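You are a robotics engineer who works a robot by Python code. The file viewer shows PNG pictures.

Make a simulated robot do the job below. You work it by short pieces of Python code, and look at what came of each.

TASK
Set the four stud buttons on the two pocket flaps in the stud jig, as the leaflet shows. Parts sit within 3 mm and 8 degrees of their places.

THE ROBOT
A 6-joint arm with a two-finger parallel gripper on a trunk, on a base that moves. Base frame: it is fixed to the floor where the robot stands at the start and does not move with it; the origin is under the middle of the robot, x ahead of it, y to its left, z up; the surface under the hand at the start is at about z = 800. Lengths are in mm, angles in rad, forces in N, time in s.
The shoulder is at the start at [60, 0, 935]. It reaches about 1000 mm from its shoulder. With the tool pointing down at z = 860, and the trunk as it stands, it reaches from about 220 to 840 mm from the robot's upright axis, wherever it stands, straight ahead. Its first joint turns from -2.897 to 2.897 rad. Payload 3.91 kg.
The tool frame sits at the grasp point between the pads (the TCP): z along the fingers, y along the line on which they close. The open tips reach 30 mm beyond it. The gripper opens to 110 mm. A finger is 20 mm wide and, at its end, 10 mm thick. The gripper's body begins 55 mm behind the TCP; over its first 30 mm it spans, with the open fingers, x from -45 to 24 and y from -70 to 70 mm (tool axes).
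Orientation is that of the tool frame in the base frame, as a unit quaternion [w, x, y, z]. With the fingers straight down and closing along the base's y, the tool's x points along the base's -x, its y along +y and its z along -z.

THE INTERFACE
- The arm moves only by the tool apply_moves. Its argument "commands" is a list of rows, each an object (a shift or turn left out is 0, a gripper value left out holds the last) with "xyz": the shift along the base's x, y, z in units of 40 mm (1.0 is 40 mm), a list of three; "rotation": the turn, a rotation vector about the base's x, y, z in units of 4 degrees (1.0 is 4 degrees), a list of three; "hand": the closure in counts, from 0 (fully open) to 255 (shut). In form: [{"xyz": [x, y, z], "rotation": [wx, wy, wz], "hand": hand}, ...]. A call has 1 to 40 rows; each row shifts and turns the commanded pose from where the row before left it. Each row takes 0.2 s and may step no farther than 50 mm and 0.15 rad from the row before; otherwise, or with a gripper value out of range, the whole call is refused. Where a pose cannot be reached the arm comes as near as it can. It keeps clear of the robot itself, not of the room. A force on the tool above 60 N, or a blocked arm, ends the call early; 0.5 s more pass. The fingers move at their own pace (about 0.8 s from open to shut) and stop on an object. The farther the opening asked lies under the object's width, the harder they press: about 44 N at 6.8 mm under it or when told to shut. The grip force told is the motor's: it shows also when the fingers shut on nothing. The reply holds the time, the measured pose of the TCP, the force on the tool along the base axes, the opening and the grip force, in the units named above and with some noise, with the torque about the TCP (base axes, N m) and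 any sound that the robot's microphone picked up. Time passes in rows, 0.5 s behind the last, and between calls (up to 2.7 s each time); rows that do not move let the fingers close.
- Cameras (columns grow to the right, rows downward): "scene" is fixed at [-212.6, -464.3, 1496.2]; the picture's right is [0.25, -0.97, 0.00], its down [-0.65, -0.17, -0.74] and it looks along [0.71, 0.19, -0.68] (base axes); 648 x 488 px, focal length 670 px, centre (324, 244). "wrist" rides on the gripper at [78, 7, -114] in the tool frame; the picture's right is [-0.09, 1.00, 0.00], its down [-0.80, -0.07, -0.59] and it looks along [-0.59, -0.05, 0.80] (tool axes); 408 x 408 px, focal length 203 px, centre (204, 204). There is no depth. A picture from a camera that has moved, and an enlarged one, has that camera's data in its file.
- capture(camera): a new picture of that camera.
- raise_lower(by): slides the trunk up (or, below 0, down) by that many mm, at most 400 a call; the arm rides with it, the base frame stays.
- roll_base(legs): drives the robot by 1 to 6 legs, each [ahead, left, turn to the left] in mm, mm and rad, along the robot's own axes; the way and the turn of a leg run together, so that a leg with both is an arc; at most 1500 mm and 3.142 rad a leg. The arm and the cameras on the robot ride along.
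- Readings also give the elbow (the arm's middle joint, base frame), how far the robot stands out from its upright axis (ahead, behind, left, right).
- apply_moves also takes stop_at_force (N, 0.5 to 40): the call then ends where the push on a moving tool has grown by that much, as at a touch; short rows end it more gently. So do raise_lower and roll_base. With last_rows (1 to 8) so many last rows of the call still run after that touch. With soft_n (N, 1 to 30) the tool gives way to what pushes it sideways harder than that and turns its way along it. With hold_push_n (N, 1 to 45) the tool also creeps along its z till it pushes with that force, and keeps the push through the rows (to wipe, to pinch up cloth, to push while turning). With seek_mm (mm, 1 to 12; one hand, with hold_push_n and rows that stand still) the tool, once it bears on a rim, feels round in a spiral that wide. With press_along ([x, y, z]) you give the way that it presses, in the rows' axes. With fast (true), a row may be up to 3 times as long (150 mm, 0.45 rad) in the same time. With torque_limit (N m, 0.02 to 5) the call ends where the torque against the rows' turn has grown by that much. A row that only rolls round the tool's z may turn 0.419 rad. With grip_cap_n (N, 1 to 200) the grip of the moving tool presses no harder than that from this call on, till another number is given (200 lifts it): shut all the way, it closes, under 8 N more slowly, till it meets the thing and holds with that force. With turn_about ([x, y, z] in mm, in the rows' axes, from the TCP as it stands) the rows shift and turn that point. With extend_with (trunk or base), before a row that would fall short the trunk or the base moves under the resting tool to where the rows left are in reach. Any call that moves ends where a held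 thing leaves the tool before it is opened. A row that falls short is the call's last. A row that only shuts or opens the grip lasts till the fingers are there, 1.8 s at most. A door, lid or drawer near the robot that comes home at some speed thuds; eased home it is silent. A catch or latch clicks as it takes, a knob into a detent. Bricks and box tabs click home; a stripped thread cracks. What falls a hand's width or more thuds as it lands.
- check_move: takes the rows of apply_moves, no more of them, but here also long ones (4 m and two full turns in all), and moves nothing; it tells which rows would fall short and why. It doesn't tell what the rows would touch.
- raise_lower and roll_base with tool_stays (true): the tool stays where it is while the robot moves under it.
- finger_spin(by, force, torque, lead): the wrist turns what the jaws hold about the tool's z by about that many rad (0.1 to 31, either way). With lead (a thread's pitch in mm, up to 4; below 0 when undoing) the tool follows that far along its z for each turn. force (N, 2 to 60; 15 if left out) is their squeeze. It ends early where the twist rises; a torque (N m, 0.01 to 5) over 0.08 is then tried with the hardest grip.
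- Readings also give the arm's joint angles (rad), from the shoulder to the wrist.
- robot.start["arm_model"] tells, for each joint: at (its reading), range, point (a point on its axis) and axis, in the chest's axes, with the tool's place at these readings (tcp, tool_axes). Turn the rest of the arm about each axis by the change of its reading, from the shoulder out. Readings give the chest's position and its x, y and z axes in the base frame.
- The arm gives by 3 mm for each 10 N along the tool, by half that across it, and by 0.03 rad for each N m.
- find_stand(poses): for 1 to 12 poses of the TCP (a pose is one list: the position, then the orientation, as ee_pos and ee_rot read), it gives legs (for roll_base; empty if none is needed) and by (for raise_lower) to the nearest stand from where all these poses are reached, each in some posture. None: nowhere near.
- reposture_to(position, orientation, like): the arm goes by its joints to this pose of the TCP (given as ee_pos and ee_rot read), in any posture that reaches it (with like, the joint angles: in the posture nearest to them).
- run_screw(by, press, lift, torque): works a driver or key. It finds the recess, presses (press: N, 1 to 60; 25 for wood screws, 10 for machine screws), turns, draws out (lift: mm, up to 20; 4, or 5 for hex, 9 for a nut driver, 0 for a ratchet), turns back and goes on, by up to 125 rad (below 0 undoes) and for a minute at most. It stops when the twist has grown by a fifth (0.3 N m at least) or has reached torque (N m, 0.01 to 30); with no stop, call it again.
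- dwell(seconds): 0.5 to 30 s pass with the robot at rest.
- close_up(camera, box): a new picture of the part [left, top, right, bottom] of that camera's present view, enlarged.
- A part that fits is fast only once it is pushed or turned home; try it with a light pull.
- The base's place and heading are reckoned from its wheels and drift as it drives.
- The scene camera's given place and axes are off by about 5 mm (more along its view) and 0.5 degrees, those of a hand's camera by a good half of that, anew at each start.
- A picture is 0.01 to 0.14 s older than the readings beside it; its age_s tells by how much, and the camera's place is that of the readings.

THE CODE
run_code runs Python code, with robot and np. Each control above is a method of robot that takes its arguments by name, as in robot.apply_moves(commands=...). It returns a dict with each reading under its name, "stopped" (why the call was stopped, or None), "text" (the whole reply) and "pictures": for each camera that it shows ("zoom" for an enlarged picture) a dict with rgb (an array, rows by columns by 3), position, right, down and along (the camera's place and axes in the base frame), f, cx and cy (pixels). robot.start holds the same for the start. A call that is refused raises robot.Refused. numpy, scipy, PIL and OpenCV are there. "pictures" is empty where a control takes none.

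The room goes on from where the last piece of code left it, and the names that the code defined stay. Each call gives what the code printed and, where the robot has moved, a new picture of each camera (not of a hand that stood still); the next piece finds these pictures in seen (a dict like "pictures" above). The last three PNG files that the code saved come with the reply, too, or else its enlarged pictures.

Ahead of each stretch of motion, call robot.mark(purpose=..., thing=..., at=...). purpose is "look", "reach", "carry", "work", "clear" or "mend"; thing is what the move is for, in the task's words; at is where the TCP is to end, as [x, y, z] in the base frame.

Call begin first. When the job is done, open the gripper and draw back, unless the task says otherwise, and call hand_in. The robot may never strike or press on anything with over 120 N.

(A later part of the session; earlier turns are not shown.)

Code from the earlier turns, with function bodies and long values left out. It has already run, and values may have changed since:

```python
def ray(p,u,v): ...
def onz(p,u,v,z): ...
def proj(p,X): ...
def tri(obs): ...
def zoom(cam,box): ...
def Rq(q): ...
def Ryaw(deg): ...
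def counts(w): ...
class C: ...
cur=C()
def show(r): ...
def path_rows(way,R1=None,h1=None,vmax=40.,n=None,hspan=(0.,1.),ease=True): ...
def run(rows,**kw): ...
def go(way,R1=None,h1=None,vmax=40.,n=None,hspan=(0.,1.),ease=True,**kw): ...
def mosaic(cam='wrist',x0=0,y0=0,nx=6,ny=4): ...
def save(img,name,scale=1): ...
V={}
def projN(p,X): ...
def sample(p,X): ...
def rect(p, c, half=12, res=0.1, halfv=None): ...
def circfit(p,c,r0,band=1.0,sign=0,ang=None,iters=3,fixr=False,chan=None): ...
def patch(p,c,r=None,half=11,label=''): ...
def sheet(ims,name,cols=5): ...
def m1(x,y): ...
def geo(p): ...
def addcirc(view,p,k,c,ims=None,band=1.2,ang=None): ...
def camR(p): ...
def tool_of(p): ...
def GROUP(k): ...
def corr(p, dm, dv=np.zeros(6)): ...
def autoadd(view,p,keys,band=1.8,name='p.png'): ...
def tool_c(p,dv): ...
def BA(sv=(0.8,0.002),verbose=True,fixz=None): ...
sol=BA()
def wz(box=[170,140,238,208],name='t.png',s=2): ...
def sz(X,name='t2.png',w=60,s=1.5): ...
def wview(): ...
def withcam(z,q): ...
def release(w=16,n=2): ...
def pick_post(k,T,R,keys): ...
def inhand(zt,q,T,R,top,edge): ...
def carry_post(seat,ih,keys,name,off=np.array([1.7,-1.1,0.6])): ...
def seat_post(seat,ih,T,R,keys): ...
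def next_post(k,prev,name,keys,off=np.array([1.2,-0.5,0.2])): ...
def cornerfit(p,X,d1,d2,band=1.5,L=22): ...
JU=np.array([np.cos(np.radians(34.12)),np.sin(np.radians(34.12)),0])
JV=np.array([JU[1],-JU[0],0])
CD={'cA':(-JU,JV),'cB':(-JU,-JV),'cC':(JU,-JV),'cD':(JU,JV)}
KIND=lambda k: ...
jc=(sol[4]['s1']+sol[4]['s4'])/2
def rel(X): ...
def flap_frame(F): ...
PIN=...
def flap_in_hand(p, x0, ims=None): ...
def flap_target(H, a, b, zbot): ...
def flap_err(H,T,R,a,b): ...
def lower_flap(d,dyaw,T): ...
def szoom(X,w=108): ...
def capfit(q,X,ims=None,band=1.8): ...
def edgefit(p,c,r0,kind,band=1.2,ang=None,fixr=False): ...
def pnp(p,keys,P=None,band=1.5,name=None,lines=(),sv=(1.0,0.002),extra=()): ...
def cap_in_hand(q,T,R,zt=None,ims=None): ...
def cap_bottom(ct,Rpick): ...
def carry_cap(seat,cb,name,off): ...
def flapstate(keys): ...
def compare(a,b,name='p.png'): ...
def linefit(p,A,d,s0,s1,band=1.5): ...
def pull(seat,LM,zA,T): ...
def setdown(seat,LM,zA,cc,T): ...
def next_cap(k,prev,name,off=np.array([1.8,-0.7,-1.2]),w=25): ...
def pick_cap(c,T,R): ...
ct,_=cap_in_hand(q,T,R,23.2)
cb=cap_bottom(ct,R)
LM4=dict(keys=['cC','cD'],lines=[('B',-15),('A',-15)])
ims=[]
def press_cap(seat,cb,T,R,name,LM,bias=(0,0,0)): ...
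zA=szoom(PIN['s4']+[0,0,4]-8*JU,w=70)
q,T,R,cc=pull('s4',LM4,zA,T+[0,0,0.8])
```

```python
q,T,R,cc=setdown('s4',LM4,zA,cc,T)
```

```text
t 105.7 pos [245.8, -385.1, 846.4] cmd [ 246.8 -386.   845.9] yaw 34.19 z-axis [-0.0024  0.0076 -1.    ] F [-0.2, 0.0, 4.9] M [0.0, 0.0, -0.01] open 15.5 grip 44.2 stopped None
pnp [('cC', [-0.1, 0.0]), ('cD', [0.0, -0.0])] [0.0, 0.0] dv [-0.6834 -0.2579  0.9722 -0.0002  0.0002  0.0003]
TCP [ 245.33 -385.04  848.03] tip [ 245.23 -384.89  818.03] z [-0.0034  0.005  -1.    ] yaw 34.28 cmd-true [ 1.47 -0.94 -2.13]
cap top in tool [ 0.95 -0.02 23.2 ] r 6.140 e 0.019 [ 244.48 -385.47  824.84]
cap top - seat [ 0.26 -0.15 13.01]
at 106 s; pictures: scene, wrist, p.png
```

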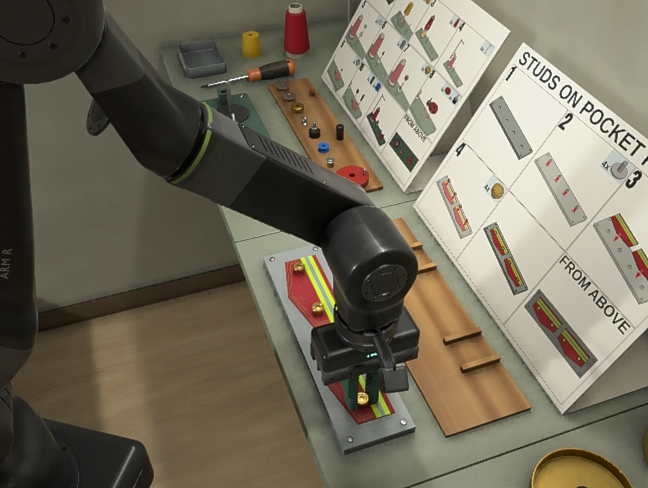

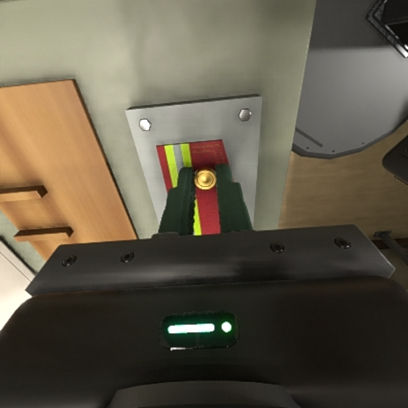

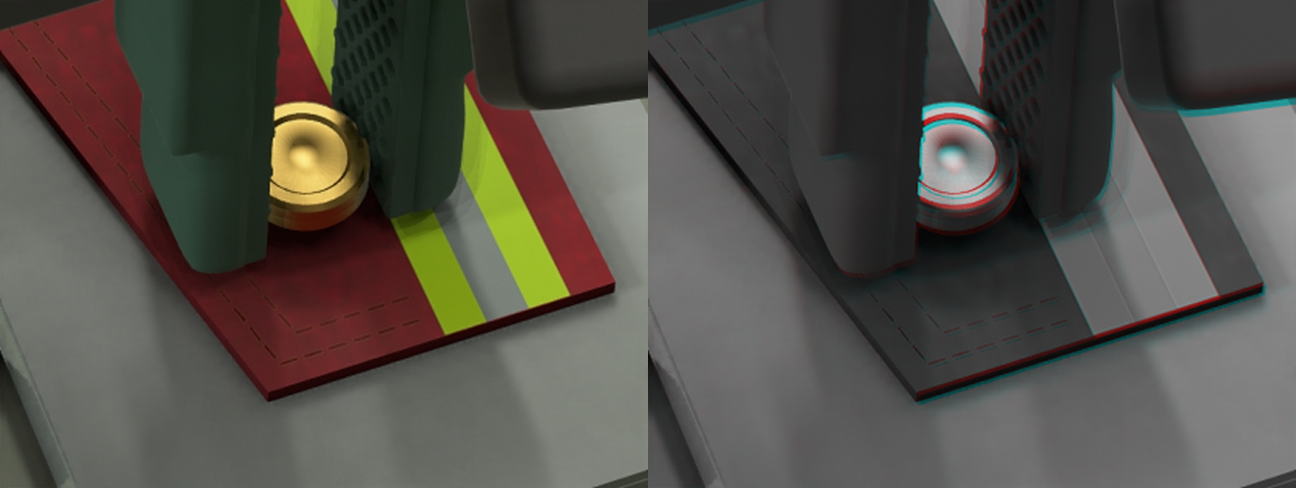

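```python
robot.mark(purpose='clear',thing='fourth stud cap',at=[325,-340,1060])
run([{'xyz':[0,0,1.2/40],'hand':counts(30)},{}])
r=go([cur.p+[0,0,70],[325,-340,1060]],None,0,vmax=45,hspan=(0.15,0.7))
zt2=sz(jc,name='t2.png',w=270,s=1.8)
ims=[]
for k in ['s1','s2','s3','s4']:
    X=sol[4][k]*[1,1,0]+[0,0,824.75];z=szoom(X);c_,r_,e_=capfit(z,X,ims)
    print(k,'cap - seat u %.2f v %.2f r %.2f e %.2f'%((c_-X)@JU,(c_-X)@JV,r_,e_))
for F,mm in [('G',(sol[4]['s3']+sol[4]['s4'])/2),('H',(sol[4]['s1']+sol[4]['s2'])/2)]:
    for k in 'abcd':
        X=sol[4][F+k];z=szoom(X);Y,e=cornerfit(z,X,*CD[F+k],L=7.5,band=0.9);print(F+k,((Y-mm)@JU).round(1),((Y-mm)@JV).round(1),end=' | ')
    print()
sheet(ims,'p.png',4)
```

```text
t 106.6 pos [245.7, -385.0, 846.2] cmd [ 246.8 -386.   847.1] yaw 34.19 z-axis [-0.0024  0.0076 -1.    ] F [0.1, 0.0, -0.1] M [-0.02, -0.02, 0.01] open 30.4 grip 0.0 stopped None
t 108.8 pos [324.3, -338.6, 1061.2] cmd [ 325. -340. 1060.] yaw 34.30 z-axis [-0.005   0.0026 -1.    ] F [-1.0, 1.0, 0.7] M [0.04, -0.03, 0.03] open 110.1 grip 0.0 stopped None
s1 cap - seat u -0.04 v -0.15 r 6.20 e 0.06
s2 cap - seat u 0.34 v -0.43 r 6.20 e 0.04
s3 cap - seat u 0.45 v 0.48 r 6.16 e 0.02
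s4 cap - seat u 0.28 v 0.43 r 6.15 e 0.02
Ga 68.3 -14.3 | Gb 68.3 33.9 | Gc -66.7 33.9 | Gd -66.6 -14.1 | 
Ha 68.0 -14.5 | Hb 68.1 33.5 | Hc -67.0 33.6 | Hd -66.9 -14.3 |
at 109 s; pictures: scene, wrist, t2.png, p.png
```

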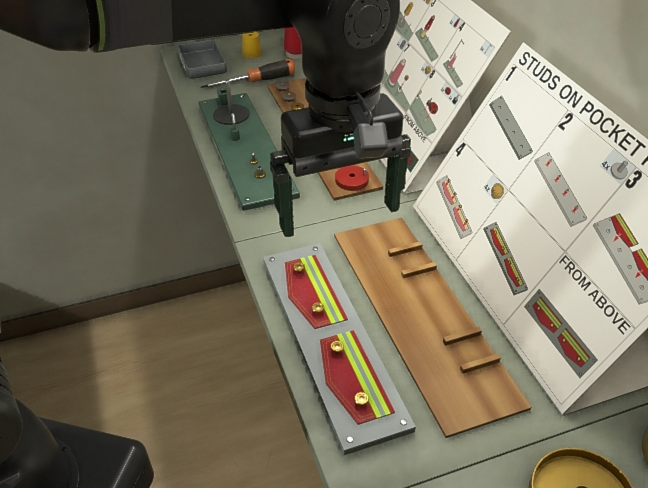

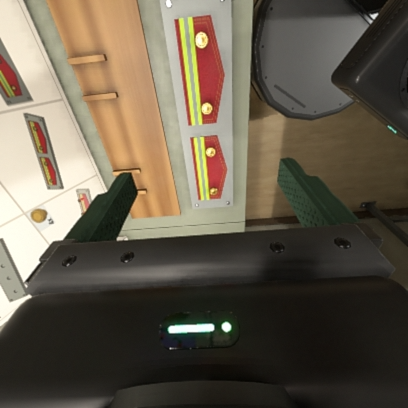

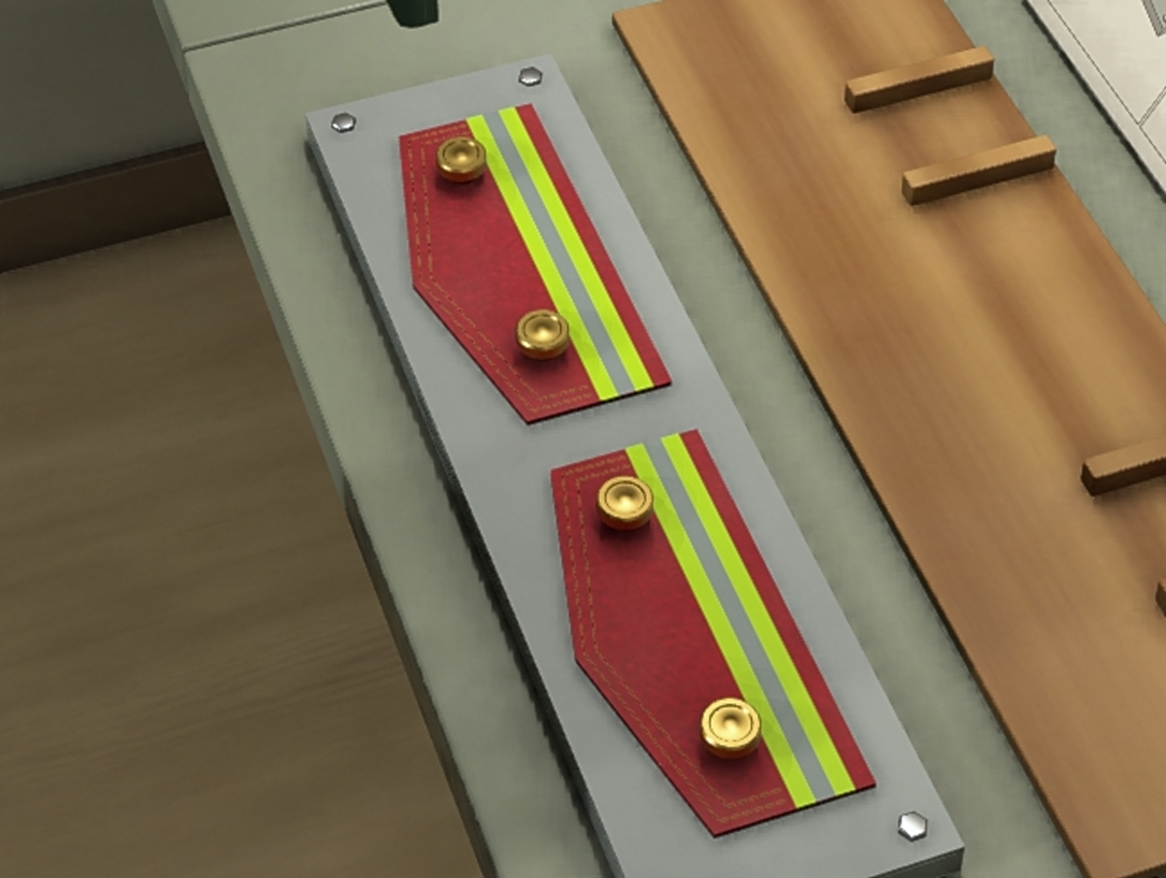

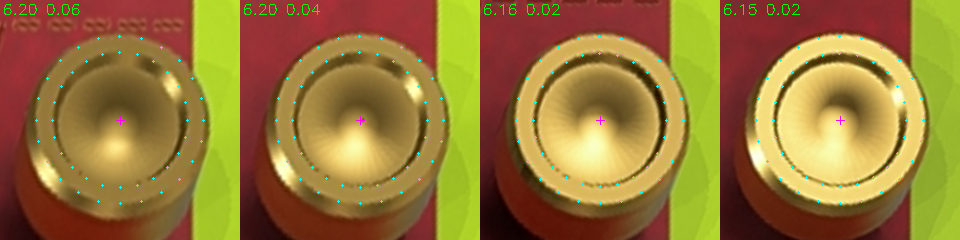

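Request:
hand_in()

```text
Handed in.
```

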